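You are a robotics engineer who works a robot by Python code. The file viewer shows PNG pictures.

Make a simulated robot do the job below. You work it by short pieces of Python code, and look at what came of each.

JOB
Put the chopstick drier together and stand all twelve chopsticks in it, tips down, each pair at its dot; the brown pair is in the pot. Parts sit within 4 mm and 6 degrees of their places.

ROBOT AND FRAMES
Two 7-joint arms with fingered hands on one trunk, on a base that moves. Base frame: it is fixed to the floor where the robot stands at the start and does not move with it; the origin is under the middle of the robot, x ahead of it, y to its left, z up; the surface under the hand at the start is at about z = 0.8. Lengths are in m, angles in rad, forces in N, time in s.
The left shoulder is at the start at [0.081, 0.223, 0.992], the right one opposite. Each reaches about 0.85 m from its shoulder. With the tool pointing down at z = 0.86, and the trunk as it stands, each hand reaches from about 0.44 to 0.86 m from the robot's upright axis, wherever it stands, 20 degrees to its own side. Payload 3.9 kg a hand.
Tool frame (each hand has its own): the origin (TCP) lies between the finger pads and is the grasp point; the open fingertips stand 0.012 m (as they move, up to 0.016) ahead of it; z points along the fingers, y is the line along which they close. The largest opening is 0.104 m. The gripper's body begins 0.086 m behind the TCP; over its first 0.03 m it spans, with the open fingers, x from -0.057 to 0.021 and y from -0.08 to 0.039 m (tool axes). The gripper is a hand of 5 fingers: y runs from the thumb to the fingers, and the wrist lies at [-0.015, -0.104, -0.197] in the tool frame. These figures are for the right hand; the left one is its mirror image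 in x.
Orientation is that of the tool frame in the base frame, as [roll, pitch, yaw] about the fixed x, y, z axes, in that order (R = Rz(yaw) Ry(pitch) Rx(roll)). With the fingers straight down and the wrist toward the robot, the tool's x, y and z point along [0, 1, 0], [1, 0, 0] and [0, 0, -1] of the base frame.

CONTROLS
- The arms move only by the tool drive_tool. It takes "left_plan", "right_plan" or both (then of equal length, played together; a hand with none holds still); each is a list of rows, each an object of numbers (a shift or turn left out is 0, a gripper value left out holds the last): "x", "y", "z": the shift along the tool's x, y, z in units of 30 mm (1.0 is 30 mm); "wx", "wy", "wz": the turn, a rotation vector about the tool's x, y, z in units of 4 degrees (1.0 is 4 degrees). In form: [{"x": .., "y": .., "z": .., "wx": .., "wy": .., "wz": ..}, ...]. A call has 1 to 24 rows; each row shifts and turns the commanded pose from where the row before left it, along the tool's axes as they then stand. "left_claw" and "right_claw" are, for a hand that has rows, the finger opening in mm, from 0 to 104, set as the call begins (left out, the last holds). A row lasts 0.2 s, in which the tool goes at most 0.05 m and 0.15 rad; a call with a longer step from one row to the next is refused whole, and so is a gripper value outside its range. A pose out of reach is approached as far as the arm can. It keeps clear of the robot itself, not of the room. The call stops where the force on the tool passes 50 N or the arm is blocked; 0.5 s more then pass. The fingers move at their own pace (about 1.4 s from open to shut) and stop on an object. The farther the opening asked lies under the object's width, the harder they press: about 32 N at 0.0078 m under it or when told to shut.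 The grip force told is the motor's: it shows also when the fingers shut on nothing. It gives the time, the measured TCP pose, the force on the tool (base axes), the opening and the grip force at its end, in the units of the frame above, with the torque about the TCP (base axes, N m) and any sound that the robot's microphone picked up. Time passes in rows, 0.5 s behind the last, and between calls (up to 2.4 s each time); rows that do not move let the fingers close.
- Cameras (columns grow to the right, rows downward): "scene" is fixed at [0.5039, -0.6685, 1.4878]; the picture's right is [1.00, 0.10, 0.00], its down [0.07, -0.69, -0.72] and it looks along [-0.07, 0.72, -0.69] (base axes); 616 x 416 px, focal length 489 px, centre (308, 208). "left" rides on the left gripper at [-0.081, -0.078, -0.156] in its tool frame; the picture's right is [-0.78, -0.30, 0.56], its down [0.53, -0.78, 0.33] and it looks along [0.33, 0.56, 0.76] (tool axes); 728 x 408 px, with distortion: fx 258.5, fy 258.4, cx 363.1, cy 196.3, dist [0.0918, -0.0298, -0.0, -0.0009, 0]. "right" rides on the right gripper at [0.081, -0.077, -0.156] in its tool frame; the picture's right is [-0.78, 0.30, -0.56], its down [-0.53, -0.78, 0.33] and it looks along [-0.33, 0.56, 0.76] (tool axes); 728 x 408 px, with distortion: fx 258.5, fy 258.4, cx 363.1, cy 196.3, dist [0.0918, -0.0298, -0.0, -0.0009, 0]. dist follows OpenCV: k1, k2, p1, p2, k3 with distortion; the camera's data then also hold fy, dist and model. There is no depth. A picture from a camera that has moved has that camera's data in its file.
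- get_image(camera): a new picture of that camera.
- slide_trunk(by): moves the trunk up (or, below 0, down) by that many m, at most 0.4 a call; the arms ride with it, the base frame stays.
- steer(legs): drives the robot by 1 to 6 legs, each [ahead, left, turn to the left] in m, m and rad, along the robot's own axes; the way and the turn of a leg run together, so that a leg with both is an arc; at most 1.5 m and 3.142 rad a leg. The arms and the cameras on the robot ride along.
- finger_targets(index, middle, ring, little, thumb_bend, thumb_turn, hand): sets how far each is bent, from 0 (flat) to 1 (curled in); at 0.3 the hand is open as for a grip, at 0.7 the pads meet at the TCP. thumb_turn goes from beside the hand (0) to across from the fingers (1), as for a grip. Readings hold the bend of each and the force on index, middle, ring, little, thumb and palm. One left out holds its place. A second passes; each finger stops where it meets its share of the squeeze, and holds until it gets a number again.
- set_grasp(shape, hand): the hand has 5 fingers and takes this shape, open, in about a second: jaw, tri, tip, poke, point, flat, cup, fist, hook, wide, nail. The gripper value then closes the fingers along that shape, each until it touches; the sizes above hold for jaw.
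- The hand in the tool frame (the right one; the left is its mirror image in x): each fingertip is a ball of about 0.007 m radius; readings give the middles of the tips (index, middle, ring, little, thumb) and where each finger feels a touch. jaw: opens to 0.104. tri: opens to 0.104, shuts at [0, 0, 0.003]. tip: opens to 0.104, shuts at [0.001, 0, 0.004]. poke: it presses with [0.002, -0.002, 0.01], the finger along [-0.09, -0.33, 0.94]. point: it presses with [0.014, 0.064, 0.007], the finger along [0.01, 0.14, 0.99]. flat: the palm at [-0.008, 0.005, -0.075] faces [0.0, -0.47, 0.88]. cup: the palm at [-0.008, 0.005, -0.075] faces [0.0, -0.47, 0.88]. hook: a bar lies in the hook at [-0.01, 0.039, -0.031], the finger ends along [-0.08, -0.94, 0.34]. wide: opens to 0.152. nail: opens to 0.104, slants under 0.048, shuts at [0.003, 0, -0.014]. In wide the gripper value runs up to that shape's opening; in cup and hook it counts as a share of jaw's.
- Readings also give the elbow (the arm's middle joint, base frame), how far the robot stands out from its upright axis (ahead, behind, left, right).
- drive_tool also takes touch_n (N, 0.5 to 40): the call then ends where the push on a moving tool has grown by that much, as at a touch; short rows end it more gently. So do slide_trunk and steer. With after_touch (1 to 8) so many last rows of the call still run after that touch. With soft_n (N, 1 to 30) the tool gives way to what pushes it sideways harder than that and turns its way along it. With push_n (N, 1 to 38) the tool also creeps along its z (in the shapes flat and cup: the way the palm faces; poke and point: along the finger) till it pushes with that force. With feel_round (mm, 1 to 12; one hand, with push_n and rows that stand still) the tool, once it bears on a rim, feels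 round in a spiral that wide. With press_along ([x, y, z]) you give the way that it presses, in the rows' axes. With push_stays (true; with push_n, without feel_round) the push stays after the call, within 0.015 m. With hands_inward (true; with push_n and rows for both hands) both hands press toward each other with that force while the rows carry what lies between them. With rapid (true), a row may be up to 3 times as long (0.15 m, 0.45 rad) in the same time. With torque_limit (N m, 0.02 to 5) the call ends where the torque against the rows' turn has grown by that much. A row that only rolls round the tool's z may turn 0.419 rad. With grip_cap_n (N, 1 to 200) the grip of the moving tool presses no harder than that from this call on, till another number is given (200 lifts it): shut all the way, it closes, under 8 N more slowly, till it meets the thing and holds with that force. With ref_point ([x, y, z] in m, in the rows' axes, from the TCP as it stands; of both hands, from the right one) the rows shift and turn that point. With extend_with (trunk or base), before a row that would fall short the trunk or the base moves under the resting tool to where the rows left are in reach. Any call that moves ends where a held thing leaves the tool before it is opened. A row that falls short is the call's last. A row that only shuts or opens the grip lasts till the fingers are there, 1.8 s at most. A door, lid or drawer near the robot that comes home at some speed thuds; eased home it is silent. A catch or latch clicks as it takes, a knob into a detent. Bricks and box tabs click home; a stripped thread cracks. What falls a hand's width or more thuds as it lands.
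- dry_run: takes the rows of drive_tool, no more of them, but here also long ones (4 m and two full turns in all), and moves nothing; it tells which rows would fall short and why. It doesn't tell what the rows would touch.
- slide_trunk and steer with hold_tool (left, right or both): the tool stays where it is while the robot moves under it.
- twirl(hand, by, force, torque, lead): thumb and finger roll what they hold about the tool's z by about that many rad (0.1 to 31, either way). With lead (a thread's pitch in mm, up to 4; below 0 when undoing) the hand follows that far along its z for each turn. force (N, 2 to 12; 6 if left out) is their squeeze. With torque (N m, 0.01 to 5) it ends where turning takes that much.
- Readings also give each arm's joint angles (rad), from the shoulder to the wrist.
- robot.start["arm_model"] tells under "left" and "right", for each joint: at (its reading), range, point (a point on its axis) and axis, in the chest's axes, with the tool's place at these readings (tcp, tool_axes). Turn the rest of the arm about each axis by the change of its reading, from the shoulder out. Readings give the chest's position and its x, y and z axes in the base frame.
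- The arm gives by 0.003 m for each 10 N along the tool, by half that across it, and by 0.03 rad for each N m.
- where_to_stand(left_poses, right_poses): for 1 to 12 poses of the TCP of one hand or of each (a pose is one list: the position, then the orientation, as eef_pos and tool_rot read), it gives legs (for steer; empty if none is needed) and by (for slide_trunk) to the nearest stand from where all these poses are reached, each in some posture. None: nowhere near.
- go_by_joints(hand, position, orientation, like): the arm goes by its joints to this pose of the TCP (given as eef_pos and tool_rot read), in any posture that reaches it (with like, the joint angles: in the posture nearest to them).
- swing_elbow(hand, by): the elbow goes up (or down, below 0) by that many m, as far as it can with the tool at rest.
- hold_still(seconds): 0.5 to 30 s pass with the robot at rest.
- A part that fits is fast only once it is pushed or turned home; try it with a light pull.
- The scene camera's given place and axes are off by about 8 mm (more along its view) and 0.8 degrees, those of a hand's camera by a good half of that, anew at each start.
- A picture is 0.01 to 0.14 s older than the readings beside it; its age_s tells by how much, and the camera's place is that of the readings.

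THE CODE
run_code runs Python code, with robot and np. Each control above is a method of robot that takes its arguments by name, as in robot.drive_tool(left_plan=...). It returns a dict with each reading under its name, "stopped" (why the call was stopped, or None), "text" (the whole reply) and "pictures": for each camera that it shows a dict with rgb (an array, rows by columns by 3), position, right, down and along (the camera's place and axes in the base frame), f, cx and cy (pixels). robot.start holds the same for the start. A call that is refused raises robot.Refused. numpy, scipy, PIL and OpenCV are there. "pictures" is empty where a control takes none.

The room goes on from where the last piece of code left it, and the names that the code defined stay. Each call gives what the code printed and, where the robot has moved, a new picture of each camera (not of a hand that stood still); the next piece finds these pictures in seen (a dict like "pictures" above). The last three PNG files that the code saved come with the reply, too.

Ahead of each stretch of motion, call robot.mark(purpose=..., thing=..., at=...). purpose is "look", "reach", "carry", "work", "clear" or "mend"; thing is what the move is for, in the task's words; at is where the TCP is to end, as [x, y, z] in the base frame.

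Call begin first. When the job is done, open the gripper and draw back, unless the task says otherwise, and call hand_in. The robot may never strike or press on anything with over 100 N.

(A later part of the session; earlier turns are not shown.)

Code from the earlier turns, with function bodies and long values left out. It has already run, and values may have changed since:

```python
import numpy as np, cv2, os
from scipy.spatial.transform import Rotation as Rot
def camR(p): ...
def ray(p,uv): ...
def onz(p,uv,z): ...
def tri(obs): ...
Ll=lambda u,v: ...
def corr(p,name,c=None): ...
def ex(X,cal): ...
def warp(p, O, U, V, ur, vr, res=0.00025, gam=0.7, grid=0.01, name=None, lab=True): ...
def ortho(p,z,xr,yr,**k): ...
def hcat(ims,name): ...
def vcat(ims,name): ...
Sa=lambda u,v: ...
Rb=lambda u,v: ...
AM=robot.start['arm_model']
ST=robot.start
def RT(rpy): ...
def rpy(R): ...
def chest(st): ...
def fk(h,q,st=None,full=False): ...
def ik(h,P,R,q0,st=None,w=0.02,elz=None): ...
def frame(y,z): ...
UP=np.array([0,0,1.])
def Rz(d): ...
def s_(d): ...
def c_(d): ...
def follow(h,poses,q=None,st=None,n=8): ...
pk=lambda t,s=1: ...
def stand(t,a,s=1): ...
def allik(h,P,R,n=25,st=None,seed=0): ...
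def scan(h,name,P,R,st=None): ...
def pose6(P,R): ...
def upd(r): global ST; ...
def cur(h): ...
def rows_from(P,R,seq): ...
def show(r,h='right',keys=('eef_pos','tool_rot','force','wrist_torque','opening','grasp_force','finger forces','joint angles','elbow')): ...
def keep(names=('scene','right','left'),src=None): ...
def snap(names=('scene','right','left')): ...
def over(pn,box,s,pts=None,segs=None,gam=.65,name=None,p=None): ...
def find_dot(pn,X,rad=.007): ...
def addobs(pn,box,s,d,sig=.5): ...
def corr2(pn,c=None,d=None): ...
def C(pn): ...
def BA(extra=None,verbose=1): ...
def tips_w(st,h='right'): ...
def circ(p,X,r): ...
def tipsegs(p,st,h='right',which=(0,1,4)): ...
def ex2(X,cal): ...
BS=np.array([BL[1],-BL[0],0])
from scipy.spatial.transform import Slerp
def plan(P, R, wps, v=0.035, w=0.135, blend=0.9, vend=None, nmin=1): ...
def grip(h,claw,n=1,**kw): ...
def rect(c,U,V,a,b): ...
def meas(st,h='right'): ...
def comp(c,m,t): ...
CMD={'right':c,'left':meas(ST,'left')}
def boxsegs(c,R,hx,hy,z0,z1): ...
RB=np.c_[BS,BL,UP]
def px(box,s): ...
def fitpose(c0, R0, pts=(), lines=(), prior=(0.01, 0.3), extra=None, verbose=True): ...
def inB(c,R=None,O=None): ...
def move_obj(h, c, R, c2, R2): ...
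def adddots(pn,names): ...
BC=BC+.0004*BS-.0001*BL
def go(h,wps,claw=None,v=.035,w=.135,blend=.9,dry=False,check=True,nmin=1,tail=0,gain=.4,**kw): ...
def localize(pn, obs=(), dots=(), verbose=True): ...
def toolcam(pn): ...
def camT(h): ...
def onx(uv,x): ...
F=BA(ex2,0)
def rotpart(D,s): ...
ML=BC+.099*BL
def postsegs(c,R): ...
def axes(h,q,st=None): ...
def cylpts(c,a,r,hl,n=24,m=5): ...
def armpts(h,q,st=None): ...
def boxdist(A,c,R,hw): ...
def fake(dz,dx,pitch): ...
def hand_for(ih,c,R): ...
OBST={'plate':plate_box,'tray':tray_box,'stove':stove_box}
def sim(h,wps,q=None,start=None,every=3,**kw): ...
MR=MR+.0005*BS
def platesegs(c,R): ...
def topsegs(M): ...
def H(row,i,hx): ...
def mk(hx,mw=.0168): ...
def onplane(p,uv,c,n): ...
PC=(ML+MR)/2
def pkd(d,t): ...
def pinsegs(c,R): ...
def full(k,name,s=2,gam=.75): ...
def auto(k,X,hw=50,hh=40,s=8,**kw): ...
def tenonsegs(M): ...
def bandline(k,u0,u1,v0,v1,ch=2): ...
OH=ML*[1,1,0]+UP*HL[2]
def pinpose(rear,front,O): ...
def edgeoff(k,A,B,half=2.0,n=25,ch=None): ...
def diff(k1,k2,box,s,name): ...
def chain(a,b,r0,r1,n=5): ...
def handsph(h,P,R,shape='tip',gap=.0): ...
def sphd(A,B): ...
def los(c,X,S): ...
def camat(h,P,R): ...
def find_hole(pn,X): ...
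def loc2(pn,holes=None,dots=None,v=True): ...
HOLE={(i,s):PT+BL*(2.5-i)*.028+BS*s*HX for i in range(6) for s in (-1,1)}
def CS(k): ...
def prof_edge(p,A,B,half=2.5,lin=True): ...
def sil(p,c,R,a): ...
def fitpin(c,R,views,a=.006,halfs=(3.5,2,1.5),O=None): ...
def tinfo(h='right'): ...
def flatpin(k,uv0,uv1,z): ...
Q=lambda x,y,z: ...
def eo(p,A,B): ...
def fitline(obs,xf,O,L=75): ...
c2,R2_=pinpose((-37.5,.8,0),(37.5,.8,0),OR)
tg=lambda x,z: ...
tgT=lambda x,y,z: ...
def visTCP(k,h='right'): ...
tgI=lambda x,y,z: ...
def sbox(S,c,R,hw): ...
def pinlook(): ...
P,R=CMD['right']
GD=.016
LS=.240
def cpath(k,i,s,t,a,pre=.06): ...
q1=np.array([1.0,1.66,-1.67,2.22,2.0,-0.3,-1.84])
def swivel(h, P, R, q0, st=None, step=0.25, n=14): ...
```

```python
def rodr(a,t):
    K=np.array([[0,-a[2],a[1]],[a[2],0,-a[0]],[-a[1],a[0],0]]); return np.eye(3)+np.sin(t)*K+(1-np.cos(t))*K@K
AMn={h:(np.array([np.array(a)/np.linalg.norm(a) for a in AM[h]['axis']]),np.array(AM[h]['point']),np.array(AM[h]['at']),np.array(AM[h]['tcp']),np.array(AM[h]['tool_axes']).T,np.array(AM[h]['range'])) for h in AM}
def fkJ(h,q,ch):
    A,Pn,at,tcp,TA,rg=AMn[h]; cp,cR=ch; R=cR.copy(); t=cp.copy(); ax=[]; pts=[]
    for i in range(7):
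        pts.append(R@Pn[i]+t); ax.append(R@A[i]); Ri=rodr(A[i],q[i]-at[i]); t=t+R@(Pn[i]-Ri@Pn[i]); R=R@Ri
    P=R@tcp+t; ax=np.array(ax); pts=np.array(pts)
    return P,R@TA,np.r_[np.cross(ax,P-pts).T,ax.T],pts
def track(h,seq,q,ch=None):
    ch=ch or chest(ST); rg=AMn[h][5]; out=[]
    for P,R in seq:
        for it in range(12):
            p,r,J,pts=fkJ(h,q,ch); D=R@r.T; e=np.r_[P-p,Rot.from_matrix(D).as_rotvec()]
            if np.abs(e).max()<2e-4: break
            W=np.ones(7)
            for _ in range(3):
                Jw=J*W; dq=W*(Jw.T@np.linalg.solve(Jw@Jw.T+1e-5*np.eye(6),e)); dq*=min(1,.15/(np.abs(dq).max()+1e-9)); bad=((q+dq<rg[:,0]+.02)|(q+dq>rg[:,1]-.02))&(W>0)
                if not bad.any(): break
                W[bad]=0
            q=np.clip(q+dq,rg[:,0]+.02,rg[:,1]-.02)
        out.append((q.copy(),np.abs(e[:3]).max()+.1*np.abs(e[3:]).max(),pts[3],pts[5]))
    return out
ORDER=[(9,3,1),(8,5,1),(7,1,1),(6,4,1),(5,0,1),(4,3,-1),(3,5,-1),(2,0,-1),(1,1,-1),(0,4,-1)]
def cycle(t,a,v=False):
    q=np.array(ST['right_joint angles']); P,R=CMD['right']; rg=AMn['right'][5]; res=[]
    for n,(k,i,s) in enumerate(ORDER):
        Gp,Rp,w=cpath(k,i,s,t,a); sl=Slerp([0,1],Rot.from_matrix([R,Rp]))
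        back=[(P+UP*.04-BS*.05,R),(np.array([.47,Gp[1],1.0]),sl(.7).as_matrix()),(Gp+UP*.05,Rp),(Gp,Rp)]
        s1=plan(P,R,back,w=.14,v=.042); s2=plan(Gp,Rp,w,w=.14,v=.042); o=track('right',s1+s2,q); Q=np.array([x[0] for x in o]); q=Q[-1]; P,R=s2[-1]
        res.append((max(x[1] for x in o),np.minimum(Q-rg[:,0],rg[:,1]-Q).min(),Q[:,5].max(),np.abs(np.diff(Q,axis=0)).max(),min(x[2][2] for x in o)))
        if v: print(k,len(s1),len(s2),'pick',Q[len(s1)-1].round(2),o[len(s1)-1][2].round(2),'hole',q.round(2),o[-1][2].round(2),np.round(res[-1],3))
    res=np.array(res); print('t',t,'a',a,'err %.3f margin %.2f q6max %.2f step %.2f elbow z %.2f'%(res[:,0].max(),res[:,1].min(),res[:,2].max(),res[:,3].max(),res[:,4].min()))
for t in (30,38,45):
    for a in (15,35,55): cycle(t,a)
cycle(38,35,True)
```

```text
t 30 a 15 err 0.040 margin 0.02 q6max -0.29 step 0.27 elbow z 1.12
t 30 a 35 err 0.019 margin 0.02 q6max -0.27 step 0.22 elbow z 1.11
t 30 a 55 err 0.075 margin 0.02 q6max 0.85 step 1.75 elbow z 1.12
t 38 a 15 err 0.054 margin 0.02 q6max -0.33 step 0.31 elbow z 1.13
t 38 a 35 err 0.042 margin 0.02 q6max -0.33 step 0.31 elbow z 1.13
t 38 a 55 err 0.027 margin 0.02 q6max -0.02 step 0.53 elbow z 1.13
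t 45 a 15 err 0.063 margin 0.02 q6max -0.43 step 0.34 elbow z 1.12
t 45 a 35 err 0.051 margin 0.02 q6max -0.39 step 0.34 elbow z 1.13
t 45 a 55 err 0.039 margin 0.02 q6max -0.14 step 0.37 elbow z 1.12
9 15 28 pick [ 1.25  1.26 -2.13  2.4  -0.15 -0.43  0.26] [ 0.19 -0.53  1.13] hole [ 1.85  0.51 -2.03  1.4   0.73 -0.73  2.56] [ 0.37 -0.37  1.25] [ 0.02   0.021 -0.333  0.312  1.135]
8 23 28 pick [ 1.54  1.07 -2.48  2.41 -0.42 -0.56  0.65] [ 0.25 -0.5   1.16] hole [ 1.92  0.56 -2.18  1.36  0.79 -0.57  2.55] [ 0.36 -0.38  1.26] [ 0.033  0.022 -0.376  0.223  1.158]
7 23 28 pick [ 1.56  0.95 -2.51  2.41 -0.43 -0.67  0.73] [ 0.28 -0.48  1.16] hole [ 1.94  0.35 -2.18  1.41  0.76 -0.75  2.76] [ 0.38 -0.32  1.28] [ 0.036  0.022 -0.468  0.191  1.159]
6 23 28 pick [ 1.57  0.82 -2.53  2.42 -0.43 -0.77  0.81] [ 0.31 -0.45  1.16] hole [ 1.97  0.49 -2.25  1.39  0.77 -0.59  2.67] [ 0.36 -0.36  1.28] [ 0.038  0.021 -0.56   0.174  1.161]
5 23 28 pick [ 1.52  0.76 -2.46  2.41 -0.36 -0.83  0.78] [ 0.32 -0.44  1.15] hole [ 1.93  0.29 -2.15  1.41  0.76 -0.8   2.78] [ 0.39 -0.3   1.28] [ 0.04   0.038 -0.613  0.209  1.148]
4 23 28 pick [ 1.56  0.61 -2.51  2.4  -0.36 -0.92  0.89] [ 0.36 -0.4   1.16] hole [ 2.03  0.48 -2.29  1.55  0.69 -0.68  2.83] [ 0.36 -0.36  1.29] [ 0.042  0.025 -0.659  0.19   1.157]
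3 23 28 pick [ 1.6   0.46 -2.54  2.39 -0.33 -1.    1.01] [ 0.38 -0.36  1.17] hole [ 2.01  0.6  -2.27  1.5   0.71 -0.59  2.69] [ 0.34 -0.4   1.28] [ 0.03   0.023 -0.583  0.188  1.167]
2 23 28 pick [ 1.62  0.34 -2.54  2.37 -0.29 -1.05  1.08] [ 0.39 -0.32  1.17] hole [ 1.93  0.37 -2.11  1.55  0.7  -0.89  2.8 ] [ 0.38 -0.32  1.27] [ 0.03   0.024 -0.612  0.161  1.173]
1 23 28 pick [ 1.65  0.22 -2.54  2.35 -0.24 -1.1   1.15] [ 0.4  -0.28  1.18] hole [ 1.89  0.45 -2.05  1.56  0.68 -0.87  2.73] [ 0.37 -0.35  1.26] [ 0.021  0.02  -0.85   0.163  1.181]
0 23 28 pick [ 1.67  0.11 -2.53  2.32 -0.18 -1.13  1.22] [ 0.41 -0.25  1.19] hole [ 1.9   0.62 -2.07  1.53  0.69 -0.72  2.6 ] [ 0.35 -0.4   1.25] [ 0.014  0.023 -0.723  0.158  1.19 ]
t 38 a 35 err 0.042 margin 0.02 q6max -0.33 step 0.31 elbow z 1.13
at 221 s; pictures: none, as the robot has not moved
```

```python
def stickpts(P,R,ih):
    # ih: (point of the top end, unit direction) in the tool frame
    s=np.linspace(0,LS,13); return np.c_[P+(ih[0]+s[:,None]*ih[1])@R.T,np.linspace(.004,.002,13)]
def ih0(t,h='right'):
    d=np.array([-c_(t)*(1 if h=='right' else -1),0,s_(t)]); return (np.array([0,0,.0035])-d*GD,d)
BOX={'tray':OBST['tray'],'hob':(np.array([.55,-.51,.83]),np.eye(3),np.array([.2,.167,.02])),
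     'drier':(PC*[1,1,0]+UP*(BC[2]+.068),RB,np.array([.028,.116,.068])),'tenL':(ML*[1,1,0]+UP*(BC[2]+.146),RB,np.array([.0375,.007,.01])),'tenR':(MR*[1,1,0]+UP*(BC[2]+.146),RB,np.array([.0375,.007,.01]))}
def out_path(Gp,Rp,Hp,Rs):
    sl=Slerp([0,1],Rot.from_matrix([Rp,Rs])); m=lambda s:sl(s).as_matrix(); y=lambda f:Gp[1]*(1-f)+Hp[1]*f
    return [(Gp+np.array([.006,0,.028]),Rp,.016),(np.array([.43,y(.1),.915]),m(.12)),(np.array([.51,y(.35),1.03]),m(.38)),(np.array([.585,y(.65),1.14]),m(.68)),(Hp,Rs)]
def back_path(P,R,Gp,Rp,hov=.03):
    sl=Slerp([0,1],Rot.from_matrix([R,Rp])); m=lambda s:sl(s).as_matrix(); y=lambda f:P[1]*(1-f)+Gp[1]*f
    dz=R[:,2]*[1,1,0]; dz/=np.linalg.norm(dz)
    return [(P+UP*.03-dz*.012,R,.018),(np.array([P[0]-.10,y(.2),1.12]),m(.15)),(np.array([.53,y(.6),1.03]),m(.58)),(np.array([.42,y(.95),.915]),m(.92)),(Gp+UP*hov,Rp,.028)]
SL=handsph('left',*cur('left'),'jaw',.104)
def cycle(t,a,v=False,q=None):
    q=np.array(ST['right_joint angles']) if q is None else q; P,R=CMD['right']; rg=AMn['right'][5]; res=[]
    for n,(k,i,s) in enumerate(ORDER):
        Gp,Rp,w=cpath(k,i,s,t,a); Rs=w[-1][1]; H=w[-2][0]; Hp=H-BS*.065+UP*.005
        s1=plan(P,R,back_path(P,R,Gp,Rp),w=.142,v=.045,blend=.8)+[(Gp,Rp)]; s2=plan(Gp,Rp,out_path(Gp,Rp,Hp,Rs),w=.142,v=.045,blend=.8); s3=plan(Hp,Rs,[(H,Rs),(H-UP*.14,Rs)])
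        o=track('right',s1+s2+s3,q); Q=np.array([x[0] for x in o]); q=Q[-1]; P,R=s3[-1]
        cl={b:min(sbox(stickpts(p,r,ih0(t)),*BOX[b]) for p,r in s2[3:]) for b in BOX}
        lh=min(sphd(handsph('right',p,r),SL) for p,r in s1+s2+s3); mg=np.minimum(Q-rg[:,0],rg[:,1]-Q)
        res.append((max(x[1] for x in o),mg.min(),Q[:,5].max(),np.abs(np.diff(Q,axis=0)).max(),min(x[2][2] for x in o),min(cl.values()),lh))
        if v: print(k,len(s1),len(s2),'pick',Q[len(s1)-1].round(2),o[len(s1)-1][2].round(2),'hole',q.round(2),o[-1][2].round(2),np.round(res[-1],3),mg.min(0).argmin(),min(cl,key=cl.get))
    res=np.array(res); print('t',t,'a',a,'err %.3f margin %.2f q6max %.2f step %.2f elbow z %.2f stick %.3f left %.3f'%(res[:,0].max(),res[:,1].min(),res[:,2].max(),res[:,3].max(),res[:,4].min(),res[:,5].min(),res[:,6].min()))
qlow=ik('right',*CMD['right'],np.array(ST['right_joint angles'])+np.array([-.3,0,.6,0,-.5,0,0]),w=.005); print(qlow[0].round(2),qlow[3].round(2))
for t in (32,40):
    for a in (20,40): cycle(t,a); cycle(t,a,q=qlow[0])
cycle(40,30,True,q=qlow[0])
```

```text
[ 1.34  0.38 -0.95  0.86  0.95 -1.04 -0.47] [ 0.38 -0.33  1.11]
t 32 a 20 err 0.000 margin 0.02 q6max -0.37 step 0.19 elbow z 1.07 stick 0.024 left 0.097
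t 32 a 20 err 0.000 margin 0.04 q6max -0.50 step 0.18 elbow z 0.99 stick 0.024 left 0.097
t 32 a 40 err 0.000 margin 0.02 q6max -0.31 step 0.19 elbow z 1.11 stick 0.024 left 0.100
t 32 a 40 err 0.000 margin 0.04 q6max -0.51 step 0.18 elbow z 1.02 stick 0.024 left 0.100
t 40 a 20 err 0.001 margin 0.02 q6max -0.42 step 0.19 elbow z 1.09 stick 0.024 left 0.097
t 40 a 20 err 0.001 margin 0.02 q6max -0.45 step 0.19 elbow z 0.99 stick 0.024 left 0.097
t 40 a 40 err 0.002 margin 0.02 q6max -0.42 step 0.19 elbow z 1.10 stick 0.024 left 0.100
t 40 a 40 err 0.002 margin 0.02 q6max -0.45 step 0.19 elbow z 1.04 stick 0.024 left 0.100
9 19 22 pick [ 0.22  1.27 -1.01  2.4   0.32 -0.45 -0.42] [ 0.11 -0.53  1.07] hole [ 1.04  0.21 -0.54  1.4   0.13 -1.29  1.65] [ 0.36 -0.28  1.02] [ 0.     0.036 -0.449  0.187  1.025  0.029  0.171] 3 drier
8 25 22 pick [ 0.4   1.22 -1.22  2.41  0.19 -0.51 -0.28] [ 0.13 -0.52  1.06] hole [ 1.09  0.39 -0.64  1.36  0.31 -1.2   1.68] [ 0.36 -0.34  1.05] [ 0.     0.026 -0.514  0.149  1.013  0.024  0.174] 3 tenR
7 25 22 pick [ 0.61  1.16 -1.45  2.42  0.07 -0.58 -0.13] [ 0.16 -0.52  1.06] hole [ 1.12  0.21 -0.77  1.4   0.16 -1.33  1.86] [ 0.37 -0.28  1.05] [ 0.001  0.024 -0.584  0.15   1.047  0.029  0.121] 3 drier
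6 25 22 pick [ 0.79  1.09 -1.65  2.42 -0.03 -0.66  0.02] [ 0.2  -0.5   1.06] hole [ 1.22  0.46 -0.92  1.38  0.4  -1.18  1.9 ] [ 0.36 -0.35  1.08] [ 0.001  0.022 -0.632  0.151  1.049  0.029  0.125] 3 drier
5 25 22 pick [ 0.91  1.   -1.79  2.42 -0.09 -0.74  0.14] [ 0.23 -0.49  1.06] hole [ 1.23  0.24 -0.97  1.38  0.25 -1.33  2.02] [ 0.38 -0.28  1.08] [ 0.001  0.02  -0.698  0.148  1.057  0.024  0.098] 3 tenL
4 25 22 pick [ 1.02  0.9  -1.91  2.4  -0.14 -0.82  0.25] [ 0.26 -0.47  1.06] hole [ 1.28  0.52 -1.09  1.54  0.43 -1.24  2.08] [ 0.36 -0.37  1.1 ] [ 0.     0.031 -0.746  0.15   1.057  0.045  0.102] 3 tray
3 25 22 pick [ 1.12  0.79 -2.02  2.39 -0.16 -0.9   0.36] [ 0.29 -0.44  1.06] hole [ 1.37  0.66 -1.22  1.51  0.56 -1.1   2.08] [ 0.35 -0.41  1.13] [ 0.     0.044 -0.757  0.136  1.062  0.045  0.186] 3 tray
2 25 22 pick [ 1.21  0.67 -2.11  2.37 -0.18 -0.97  0.48] [ 0.32 -0.41  1.07] hole [ 1.34  0.36 -1.19  1.52  0.38 -1.35  2.22] [ 0.38 -0.32  1.11] [ 0.     0.064 -0.792  0.14   1.071  0.045  0.116] 3 tray
1 25 22 pick [ 1.3   0.53 -2.19  2.35 -0.17 -1.04  0.61] [ 0.35 -0.38  1.09] hole [ 1.41  0.45 -1.29  1.54  0.46 -1.28  2.26] [ 0.38 -0.35  1.13] [ 0.     0.091 -0.894  0.135  1.085  0.045  0.12 ] 3 tray
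0 25 22 pick [ 1.38  0.39 -2.26  2.32 -0.16 -1.1   0.74] [ 0.38 -0.33  1.1 ] hole [ 1.52  0.64 -1.45  1.53  0.6  -1.08  2.25] [ 0.35 -0.4   1.16] [ 0.     0.12  -0.885  0.132  1.103  0.045  0.14 ] 3 tray
t 40 a 30 err 0.001 margin 0.02 q6max -0.45 step 0.19 elbow z 1.01 stick 0.024 left 0.098
at 221 s; pictures: none, as the robot has not moved
```

```python
import copy
ST0=ST
for dz in (.05,.085):
    ST=dict(ST0); ST['chest position']=list(np.array(ST0['chest position'])+UP*dz); print('trunk',dz)
    C0=CMD['right']; CMD['right']=(C0[0]+UP*dz,C0[1])
    for t,a in ((40,20),(40,35),(45,30)): cycle(t,a)
    if dz>.06: cycle(40,25,True)
    CMD['right']=C0
ST=ST0
print(ST['text'].split('\n')[-5:])
```

```text
trunk 0.05
t 40 a 20 err 0.000 margin 0.08 q6max -0.37 step 0.22 elbow z 1.09 stick 0.024 left 0.097
t 40 a 35 err 0.000 margin 0.03 q6max -0.37 step 0.22 elbow z 1.12 stick 0.024 left 0.099
t 45 a 30 err 0.000 margin 0.07 q6max -0.39 step 0.23 elbow z 1.10 stick 0.024 left 0.098
trunk 0.085
t 40 a 20 err 0.000 margin 0.18 q6max -0.33 step 0.25 elbow z 1.09 stick 0.024 left 0.097
t 40 a 35 err 0.000 margin 0.10 q6max -0.33 step 0.25 elbow z 1.12 stick 0.024 left 0.099
t 45 a 30 err 0.000 margin 0.14 q6max -0.35 step 0.25 elbow z 1.11 stick 0.024 left 0.098
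9 18 23 pick [ 0.55  1.16 -1.56  2.15 -0.36 -0.33  0.21] [ 0.15 -0.52  1.14] hole [ 1.    0.3  -0.81  1.35  0.09 -1.18  1.97] [ 0.35 -0.31  1.1 ] [ 0.     0.227 -0.329  0.249  1.099  0.029  0.171] 3 drier
8 26 23 pick [ 0.66  1.11 -1.69  2.16 -0.4  -0.41  0.28] [ 0.18 -0.51  1.13] hole [ 1.06  0.45 -0.91  1.33  0.23 -1.08  2.  ] [ 0.35 -0.35  1.12] [ 0.     0.236 -0.381  0.15   1.101  0.024  0.173] 3 tenR
7 26 23 pick [ 0.76  1.04 -1.81  2.16 -0.43 -0.49  0.35] [ 0.2  -0.5   1.13] hole [ 1.05  0.24 -0.94  1.34  0.06 -1.24  2.1 ] [ 0.36 -0.28  1.11] [ 0.     0.223 -0.461  0.149  1.11   0.029  0.121] 3 drier
6 26 23 pick [ 0.86  0.96 -1.93  2.17 -0.46 -0.58  0.42] [ 0.22 -0.48  1.13] hole [ 1.13  0.45 -1.05  1.34  0.25 -1.11  2.13] [ 0.35 -0.35  1.14] [ 0.     0.224 -0.524  0.152  1.112  0.029  0.124] 3 drier
5 26 23 pick [ 0.94  0.87 -2.03  2.16 -0.47 -0.66  0.5 ] [ 0.25 -0.46  1.12] hole [ 1.11  0.21 -1.06  1.32  0.09 -1.27  2.2 ] [ 0.37 -0.28  1.12] [ 0.     0.23  -0.602  0.148  1.124  0.024  0.098] 3 tenL
4 26 23 pick [ 1.02  0.77 -2.13  2.15 -0.47 -0.75  0.57] [ 0.28 -0.44  1.12] hole [ 1.17  0.49 -1.18  1.49  0.26 -1.2   2.27] [ 0.35 -0.36  1.15] [ 0.     0.226 -0.672  0.152  1.123  0.043  0.101] 3 tray
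3 26 23 pick [ 1.09  0.66 -2.22  2.14 -0.46 -0.84  0.66] [ 0.31 -0.41  1.13] hole [ 1.26  0.62 -1.32  1.47  0.36 -1.06  2.3 ] [ 0.34 -0.4   1.18] [ 0.     0.224 -0.713  0.136  1.127  0.043  0.185] 3 tray
2 26 23 pick [ 1.16  0.54 -2.3   2.13 -0.44 -0.91  0.76] [ 0.34 -0.38  1.13] hole [ 1.2   0.32 -1.25  1.47  0.2  -1.33  2.36] [ 0.37 -0.31  1.15] [ 0.     0.255 -0.77   0.138  1.133  0.043  0.115] 3 tray
1 26 23 pick [ 1.22  0.41 -2.37  2.1  -0.41 -0.99  0.85] [ 0.36 -0.34  1.14] hole [ 1.27  0.4  -1.34  1.48  0.27 -1.27  2.41] [ 0.37 -0.33  1.17] [ 0.     0.199 -0.879  0.136  1.142  0.043  0.119] 2 tray
0 26 23 pick [ 1.28  0.28 -2.43  2.08 -0.37 -1.05  0.95] [ 0.38 -0.3   1.15] hole [ 1.39  0.59 -1.51  1.49  0.4  -1.08  2.46] [ 0.36 -0.39  1.21] [ 0.     0.14  -0.908  0.133  1.153  0.043  0.139] 2 tray
t 40 a 25 err 0.000 margin 0.14 q6max -0.33 step 0.25 elbow z 1.10 stick 0.024 left 0.098
['trunk travel left (down, up): [-0.298, 0.093]', 'robot x, y, heading: [0.0577, -0.0031, 0.004]', 'stands out: [0.776, 0.367, 0.429, 0.413]', 'chest position: [0.0426, -0.0008, 1.1848]', 'chest axes: [[0.9994, 0.0, -0.0352], [0.0001, 1.0, 0.0001], [0.0352, -0.0001, 0.9994]]']
at 221 s; pictures: none, as the robot has not moved
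```

```python
P,R=CMD['right']
robot.mark(purpose='clear',thing='pin',at=list(P+BS*.004+UP*.09))
r=go('right',[(P+BS*.004+UP*.001,R,.004),(P+BS*.005+UP*.012,R,.012)],blend=.3,check=False)
r=upd(robot.slide_trunk(by=.085,hold_tool='left')); print(r['stopped'],r['time'],r['chest position'],r['left_eef_pos'],r['right_eef_pos'],r['right_joint angles'],r['left_joint angles'])
CMD['right']=cur('right'); CMD['left']=cur('left')
ks=snap(); loc2(ks[2],v=False)
sg=boxsegs(c2,RB,.0375,.003,-.003,.003)+boxsegs(OH,RB,.0375,.003,-.003,.003)
over(ks[2],(420,40,640,240),5,segs=sg,name='a.png'); over(ks[0],(440,130,600,335),5,segs=sg,p=CS(ks[0]),name='b.png')
sg=[(F['end%d'%k],F['tip%d'%k]) for k in range(10)]
over(ks[0],(225,180,400,295),8,pts={k:F[k] for k in F if k[:3] in('end','tip') and k[3:].isdigit()},name='c.png')
```

```text
t 222.1 rows 3 stopped:  | at [ 0.7937 -0.2229  0.9869] err mm [ 0.6  0.5 -0.5] deg [ 0.04  0.   -0.02] F [-0.1, -0.1, -0.1] open 0.0773 ff [0.1, 0.0, 0.0, 0.0, 0.1, 0.0] q [ 1.57  0.43 -1.51  0.82  1.38 -0.86 -0.39] elbow [0.3855, -0.3412, 1.1753]
None 224.2 [0.0333, 0.0002, 1.2694] [0.7548, 0.1009, 1.0119] [0.7943, -0.2243, 1.0717] [1.319, 0.309, -0.838, 0.749, 0.887, -1.058, -0.555] [1.101, 0.377, -0.894, 0.904, 1.478, -0.724, -0.368]
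kept ['s78', 'r83', 'l43']
l43 16 pose fix [-0.4 -2.   0.2 -0.2 -3.4 -3. ] res 2.7
at 224 s; pictures: scene, right, a.png, b.png, c.png
```

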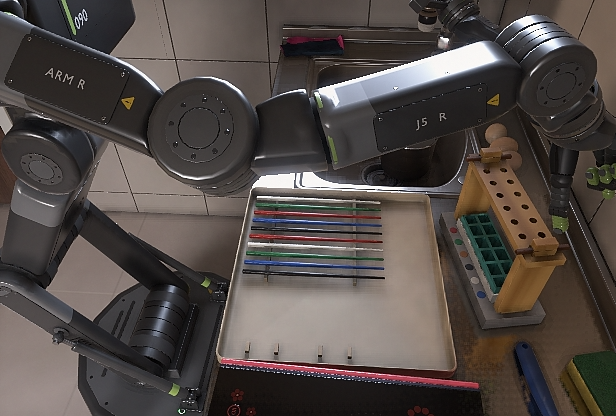

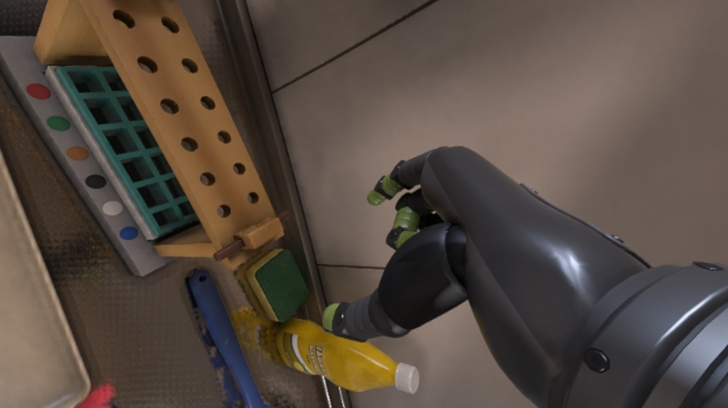

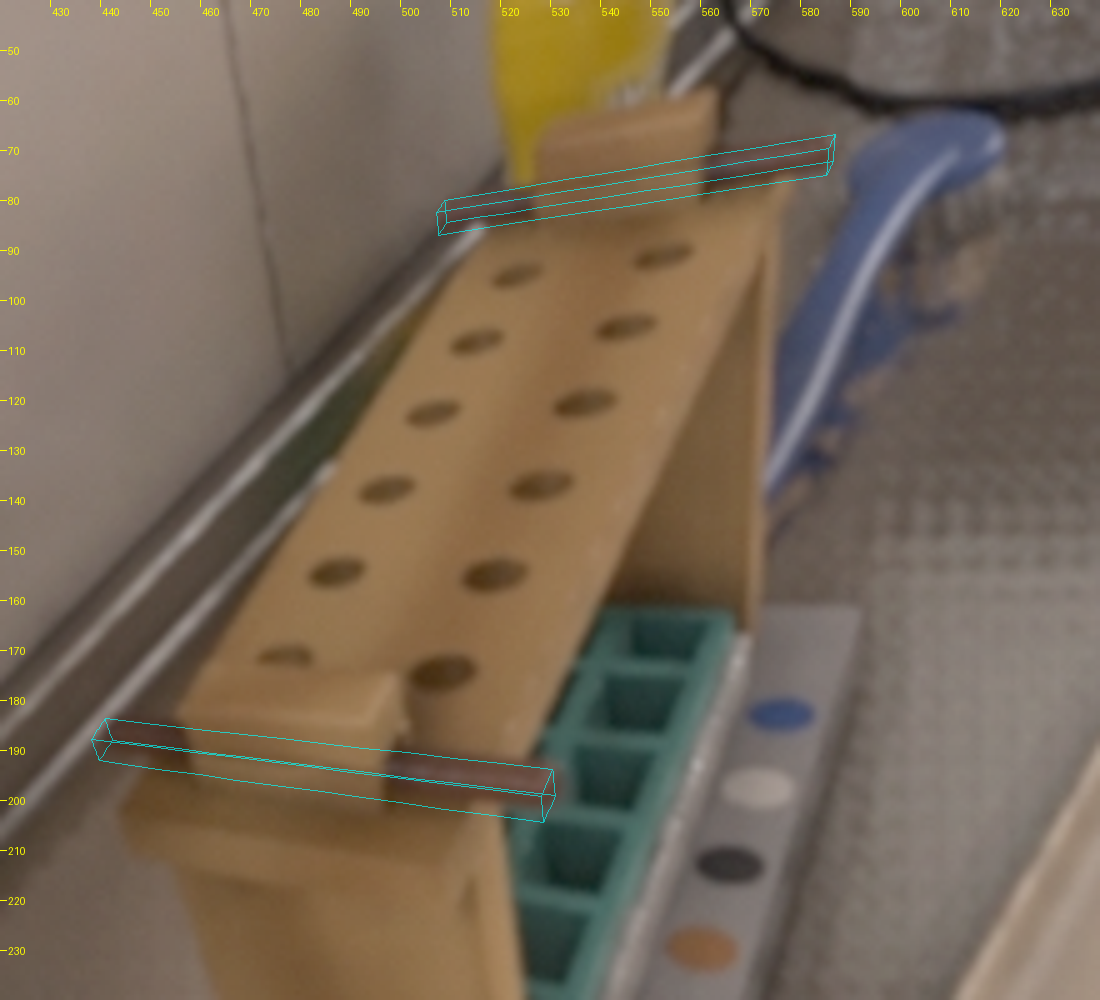

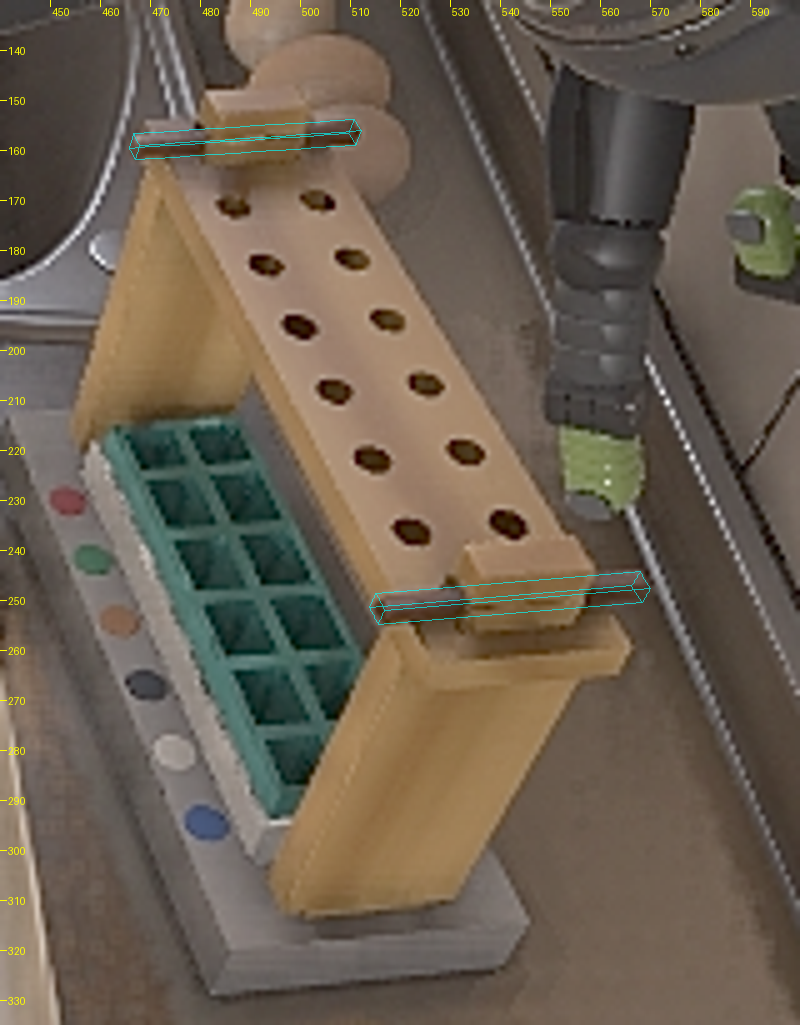

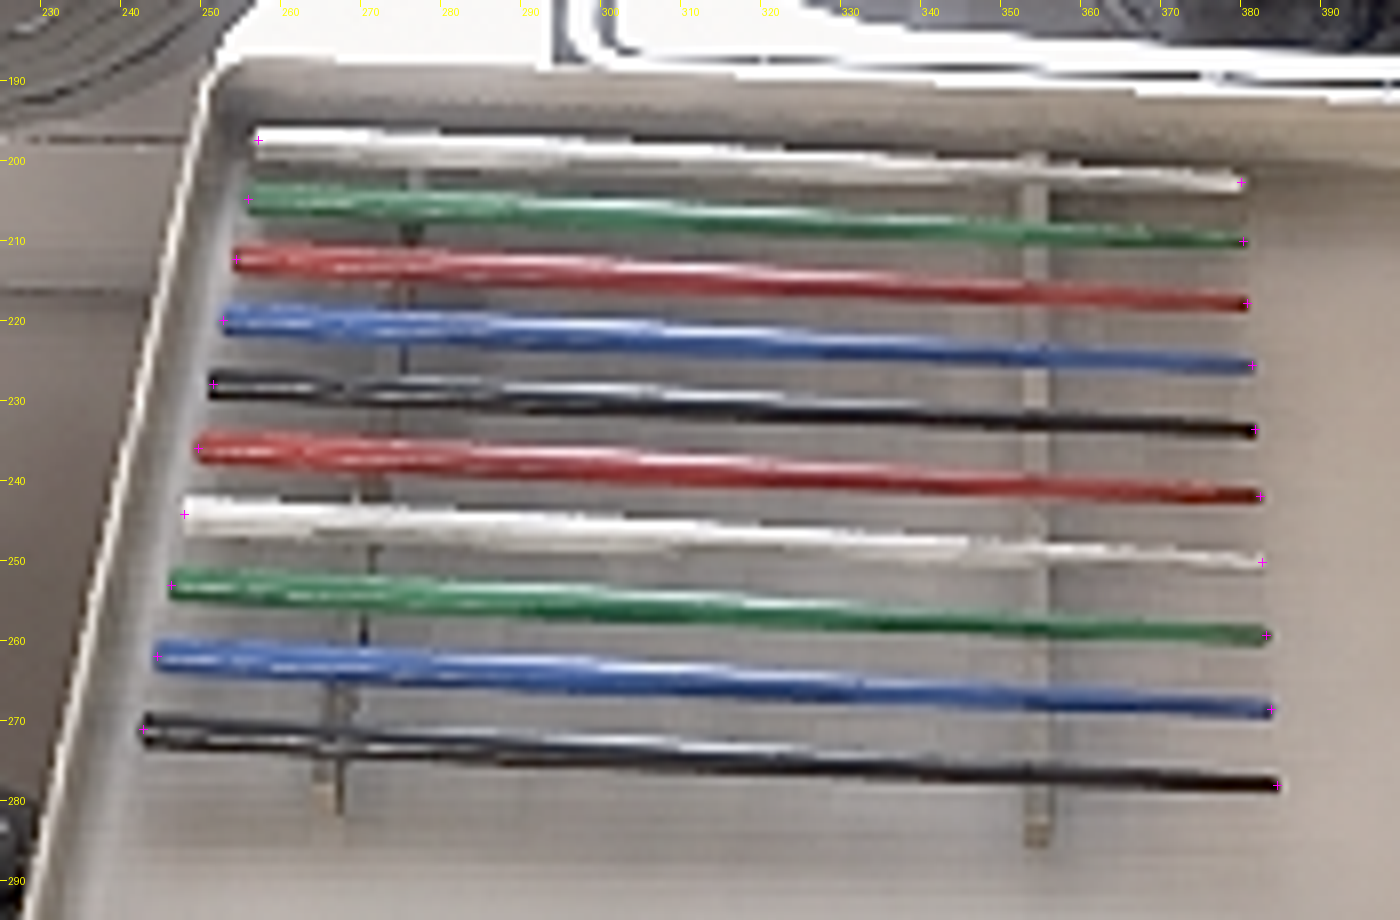

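```python
TT,AA=40,25
COL={0:'white',1:'green',2:'red',3:'blue',4:'black',5:'red',6:'white',7:'green',8:'blue',9:'black'}
IXB=np.array([.0010,.0140,.0036])   # index ball at claw 15
def pickpose(k,yrel,zrel,yaw=-7):
    E,Tp=F['end%d'%k],F['tip%d'%k]; d=(Tp-E)*[1,1,0]; d/=np.linalg.norm(d); Rp=pkd(Rz(yaw)@d,TT)
    return E+d*GD+np.cross(UP,d)*yrel/1000+UP*zrel/1000-Rp@IXB,Rp
k=9
Gh,Rp=pickpose(k,10,24); P,R=CMD['right']; sl=Slerp([0,1],Rot.from_matrix([R,Rp]))
w=[(np.array([.66,-.21,1.06]),sl(.3).as_matrix()),(np.array([.44,Gh[1]-.005,.93]),sl(.9).as_matrix()),(Gh,Rp,.028)]
seq=plan(P,R,w,v=.045,w=.142,blend=.8); o=track('right',seq,np.array(ST['right_joint angles'])); print(np.array([x[0] for x in o[::3]+o[-1:]]).round(2))
print({b:round(min(sbox(handsph('right',p,r,'tip',.08),*BOX[b]) for p,r in seq[:10]),3) for b in BOX})
robot.mark(purpose='reach',thing='black chopstick',at=list(pickpose(k,6,0)[0]))
r=go('right',w,claw=15,v=.045,w=.142,blend=.8); tinfo()
ks=snap(('scene','right'))
sg=[(F['end%d'%j],F['end%d'%j]*.6+F['tip%d'%j]*.4) for j in (7,8,9)]
over(ks[1],(290,170,440,320),7,segs=sg+tipsegs(C(ks[1]),ST,which=(0,4)),name='a.png')
over(ks[0],(205,215,305,300),10,segs=sg+tipsegs(C(ks[0]),ST,which=(0,4)),name='b.png')
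```

```text
[[ 1.28  0.36 -0.84  0.87  0.89 -1.08 -0.53]
 [ 0.99  0.69 -0.81  1.64  0.9  -1.14 -0.4 ]
 [ 0.68  0.93 -0.83  2.05  0.82 -0.93 -0.42]
 [ 0.34  1.1  -0.88  2.27  0.56 -0.66 -0.44]
 [ 0.07  1.1  -0.88  2.26  0.25 -0.51 -0.39]
 [-0.04  1.09 -0.87  2.24  0.12 -0.45 -0.37]]
{'tray': np.float64(0.088), 'hob': np.float64(0.133), 'drier': np.float64(0.088), 'tenL': np.float64(0.149), 'tenR': np.float64(0.072)}
t 227.7 rows 15 stopped:  | at [ 0.3569 -0.1714  0.8482] err mm [-1.2 -0.9  2. ] deg [-0.15  0.14 -0.2 ] F [-0.7, 0.4, -0.1] open 0.015 ff [0.0, 0.0, 0.0, 0.0, 0.1, 0.1] q [-0.06  1.08 -0.85  2.25  0.13 -0.46 -0.38] elbow [0.0729, -0.5044, 1.1008]
t 227.7 open 0.015 ff [0.0, 0.0, 0.0, 0.0, 0.1, 0.1] F [-0.7, 0.4, -0.1] tips [[0.6, 14.2, 5.0], [0.7, -14.9, 2.7]] dist 29.2 world [[0.3609, -0.1575, 0.8439], [0.3568, -0.1864, 0.8457]]
kept ['s79', 'r84']
at 228 s; pictures: scene, right, a.png, b.png
```

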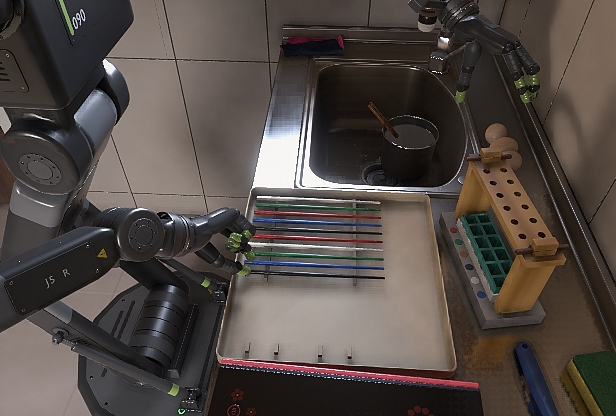

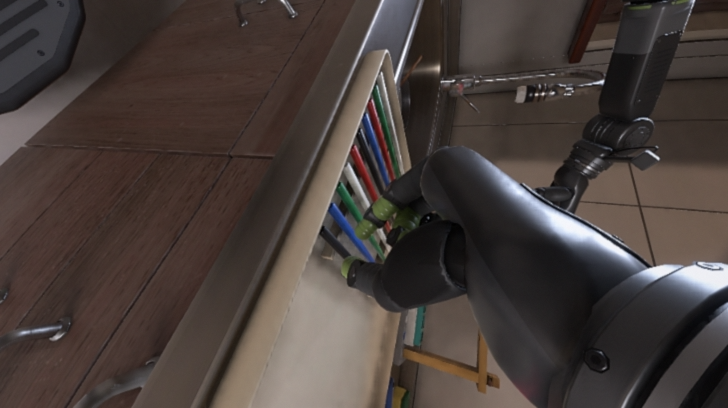

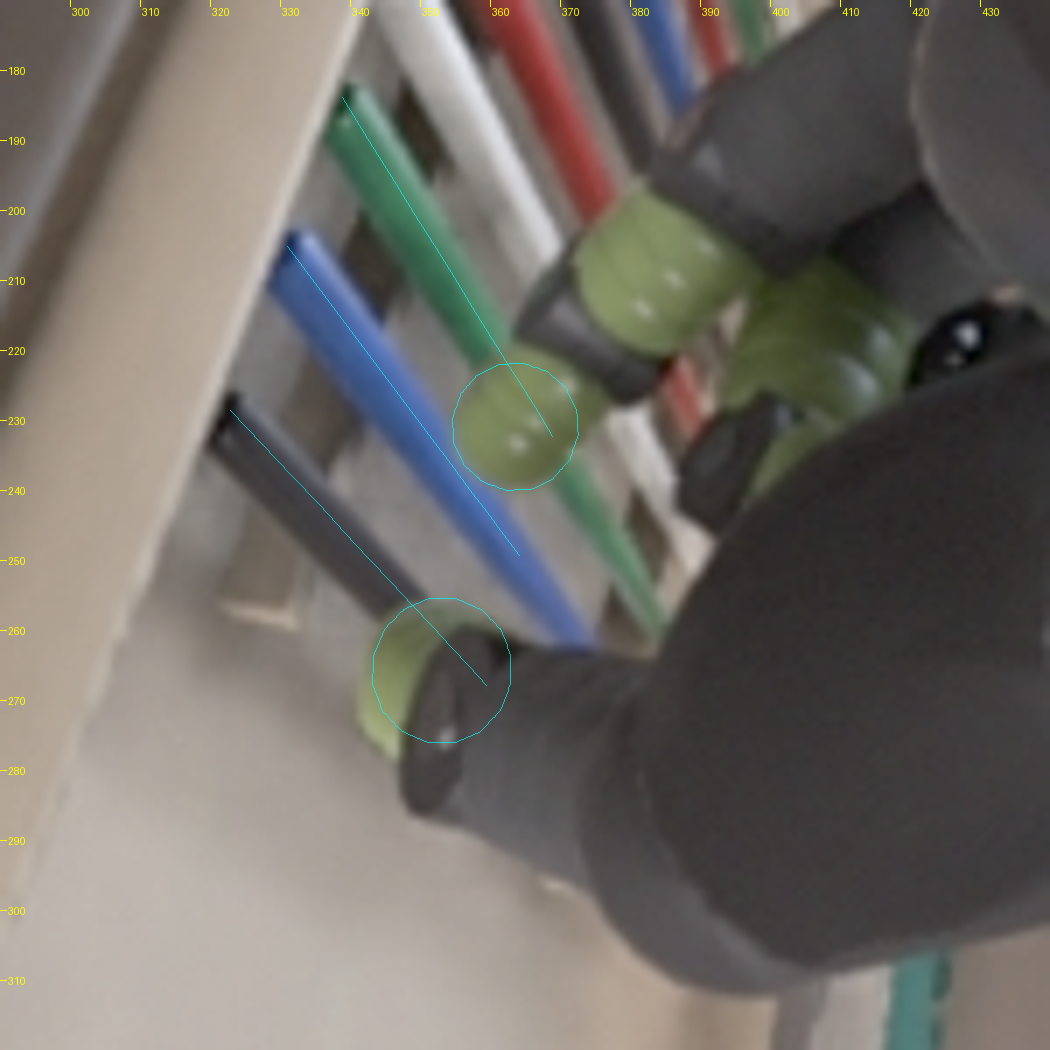

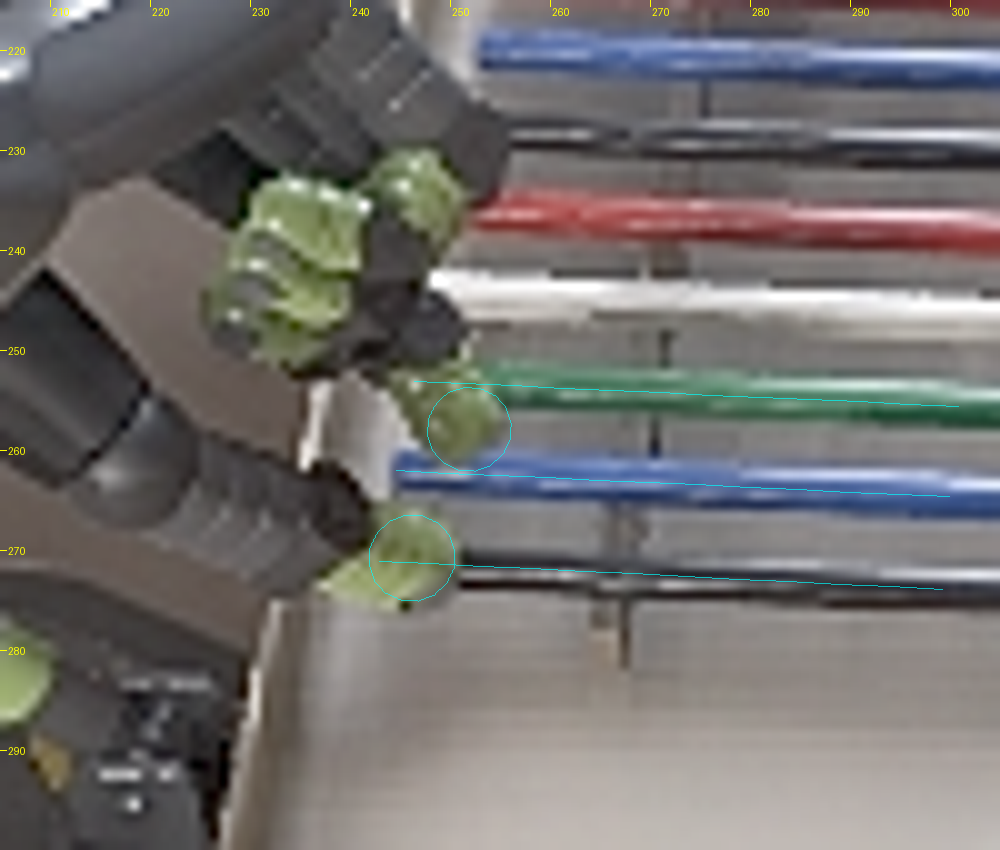

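```python
ZB=-1.6
def rel(k,a,b):
    return pickpose(k,*b)[0]-pickpose(k,*a)[0]
Gh,Rp=pickpose(k,10,24)
w=[(pickpose(k,10,8+ZB)[0],Rp,.008),(pickpose(k,6,ZB)[0],Rp,.004)]
r=go('right',w,blend=.4,touch_n=4,check=True); tinfo()
ks=snap(('scene','right'))
a=over(ks[1],(320,190,420,290),8,segs=sg)
b=over(ks[0],(225,245,400,295),6,segs=sg); hcat([a,b],'a.png')
```

```text
t 230.2 rows 6 stopped:  | at [ 0.3562 -0.1737  0.8204] err mm [-2.1  0.8 -0.2] deg [-0.14  0.19 -0.26] F [-0.5, 0.3, 1.4] open 0.015 ff [0.0, 0.1, 0.1, 0.0, 0.0, 0.0] q [-0.07  1.04 -0.86  2.16  0.1  -0.4  -0.39] elbow [0.0703, -0.4973, 1.0934]
t 230.2 open 0.015 ff [0.0, 0.1, 0.1, 0.0, 0.0, 0.0] F [-0.5, 0.3, 1.4] tips [[0.6, 14.2, 5.0], [0.7, -14.9, 2.7]] dist 29.2 world [[0.3602, -0.1598, 0.8161], [0.356, -0.1887, 0.8179]]
kept ['s80', 'r85']
at 230 s; pictures: scene, right, a.png
```

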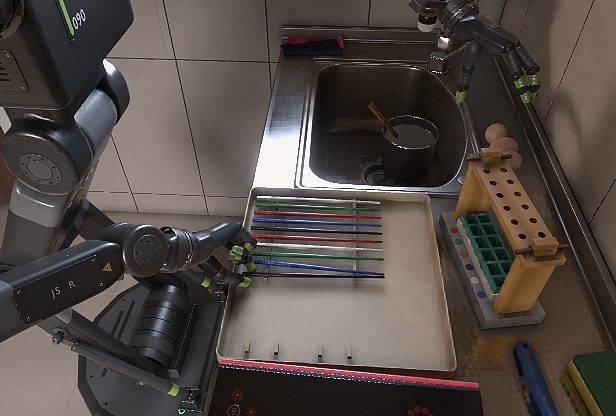

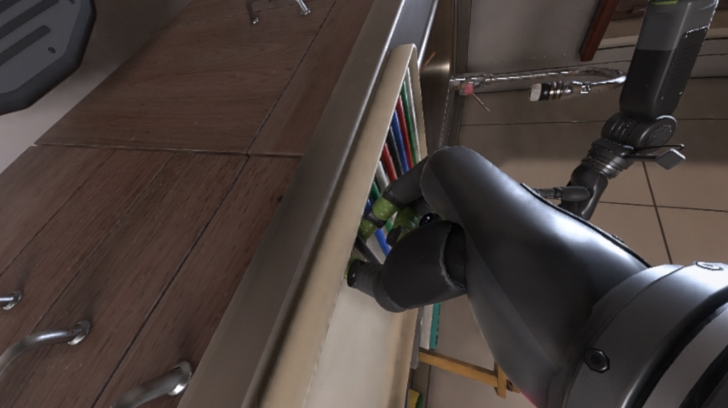

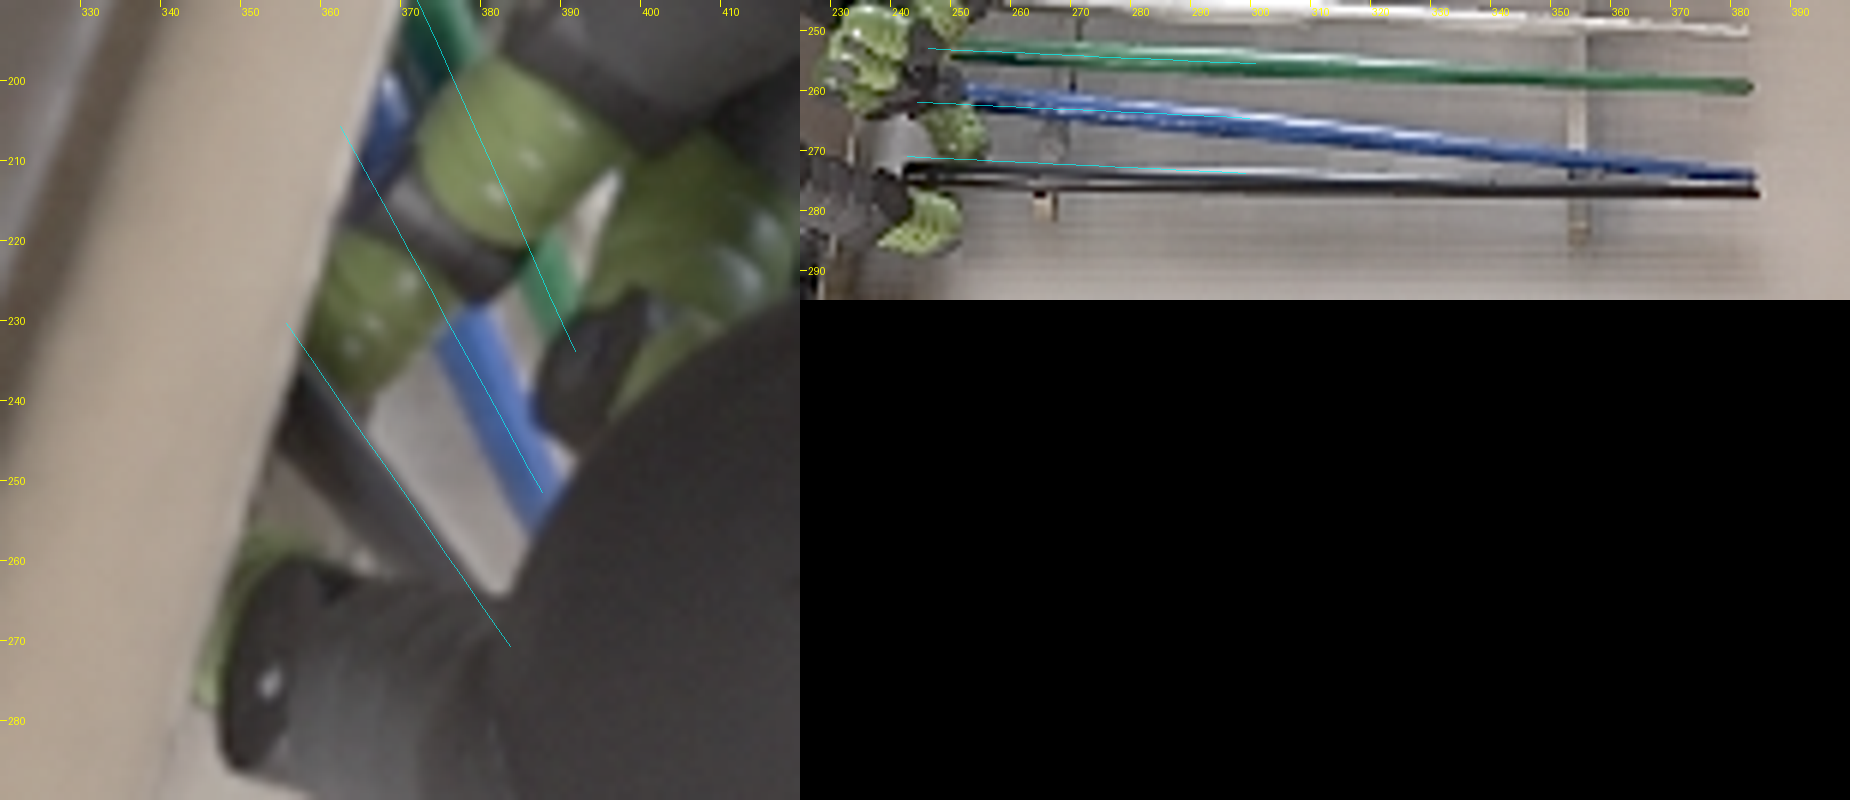

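```python
grip('right',0,n=2,grip_cap_n=10); tinfo()
k0=snap(('scene','right'))
P,R=CMD['right']
robot.mark(purpose='carry',thing='black chopstick',at=list(HOLE[(3,1)]+UP*.095))
if min(ST['right_finger forces'][0],ST['right_finger forces'][4])>3:
    r=go('right',[(P+np.array([.006,0,.03]),R,.014)],blend=.5); tinfo()
ks=snap(('scene','right'))
vcat([over(k0[0],(215,235,400,300),8),over(ks[0],(215,225,400,300),8)],'a.png')
over(ks[1],(320,200,470,380),6,name='b.png')
```

```text
t 231.8 stopped: None open 0.0026 grip 10.2 ff [8.8, 0.0, 0.1, 0.0, 9.1, 0.0] F [0.8, -1.0, 0.5] 
  tips [[0.0039, 0.0073, 0.0038], [-0.0095, -0.0027, -0.0546], [0.0006, -0.0096, 0.0014]] {'right_touch': [[0.0034, 0.0031, 0.0038], None, None, None, [0.0022, -0.004, 0.0028]]}
t 231.8 open 0.0026 ff [8.8, 0.0, 0.1, 0.0, 9.1, 0.0] F [0.8, -1.0, 0.5] tips [[3.9, 7.3, 3.8], [0.6, -9.6, 1.4]] dist 17.4 world [[0.3575, -0.1668, 0.8166], [0.357, -0.1837, 0.8205]]
  touch 0 [0.0034, 0.0031, 0.0038] from ball (world mm) [ 0.  -4.2  0.3]
  touch 4 [0.0022, -0.004, 0.0028] from ball (world mm) [ 0.2  5.6 -2.1]
kept ['s81', 'r86']
t 233.2 rows 4 stopped:  | at [ 0.3623 -0.1731  0.8504] err mm [-1.2  1.1 -0.1] deg [-0.21  0.24 -0.03] F [-0.3, -0.3, -0.9] open 0.0032 ff [9.7, 0.1, 0.0, 0.1, 9.6, 0.0] q [-0.02  1.09 -0.86  2.24  0.16 -0.46 -0.38] elbow [0.0765, -0.5065, 1.109]
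t 233.2 open 0.0032 ff [9.7, 0.1, 0.0, 0.1, 9.6, 0.0] F [-0.3, -0.3, -0.9] tips [[2.0, 7.1, 3.9], [0.6, -9.6, 1.4]] dist 16.9 world [[0.3639, -0.1661, 0.8461], [0.3619, -0.1827, 0.849]]
  touch 0 [0.0019, 0.002, 0.0035] from ball (world mm) [-0.6 -5.1  0.4]
  touch 4 [0.0016, -0.0034, 0.0031] from ball (world mm) [ 0.9  6.1 -2. ]
kept ['s82', 'r87']
at 233 s; pictures: scene, right, a.png, b.png
```

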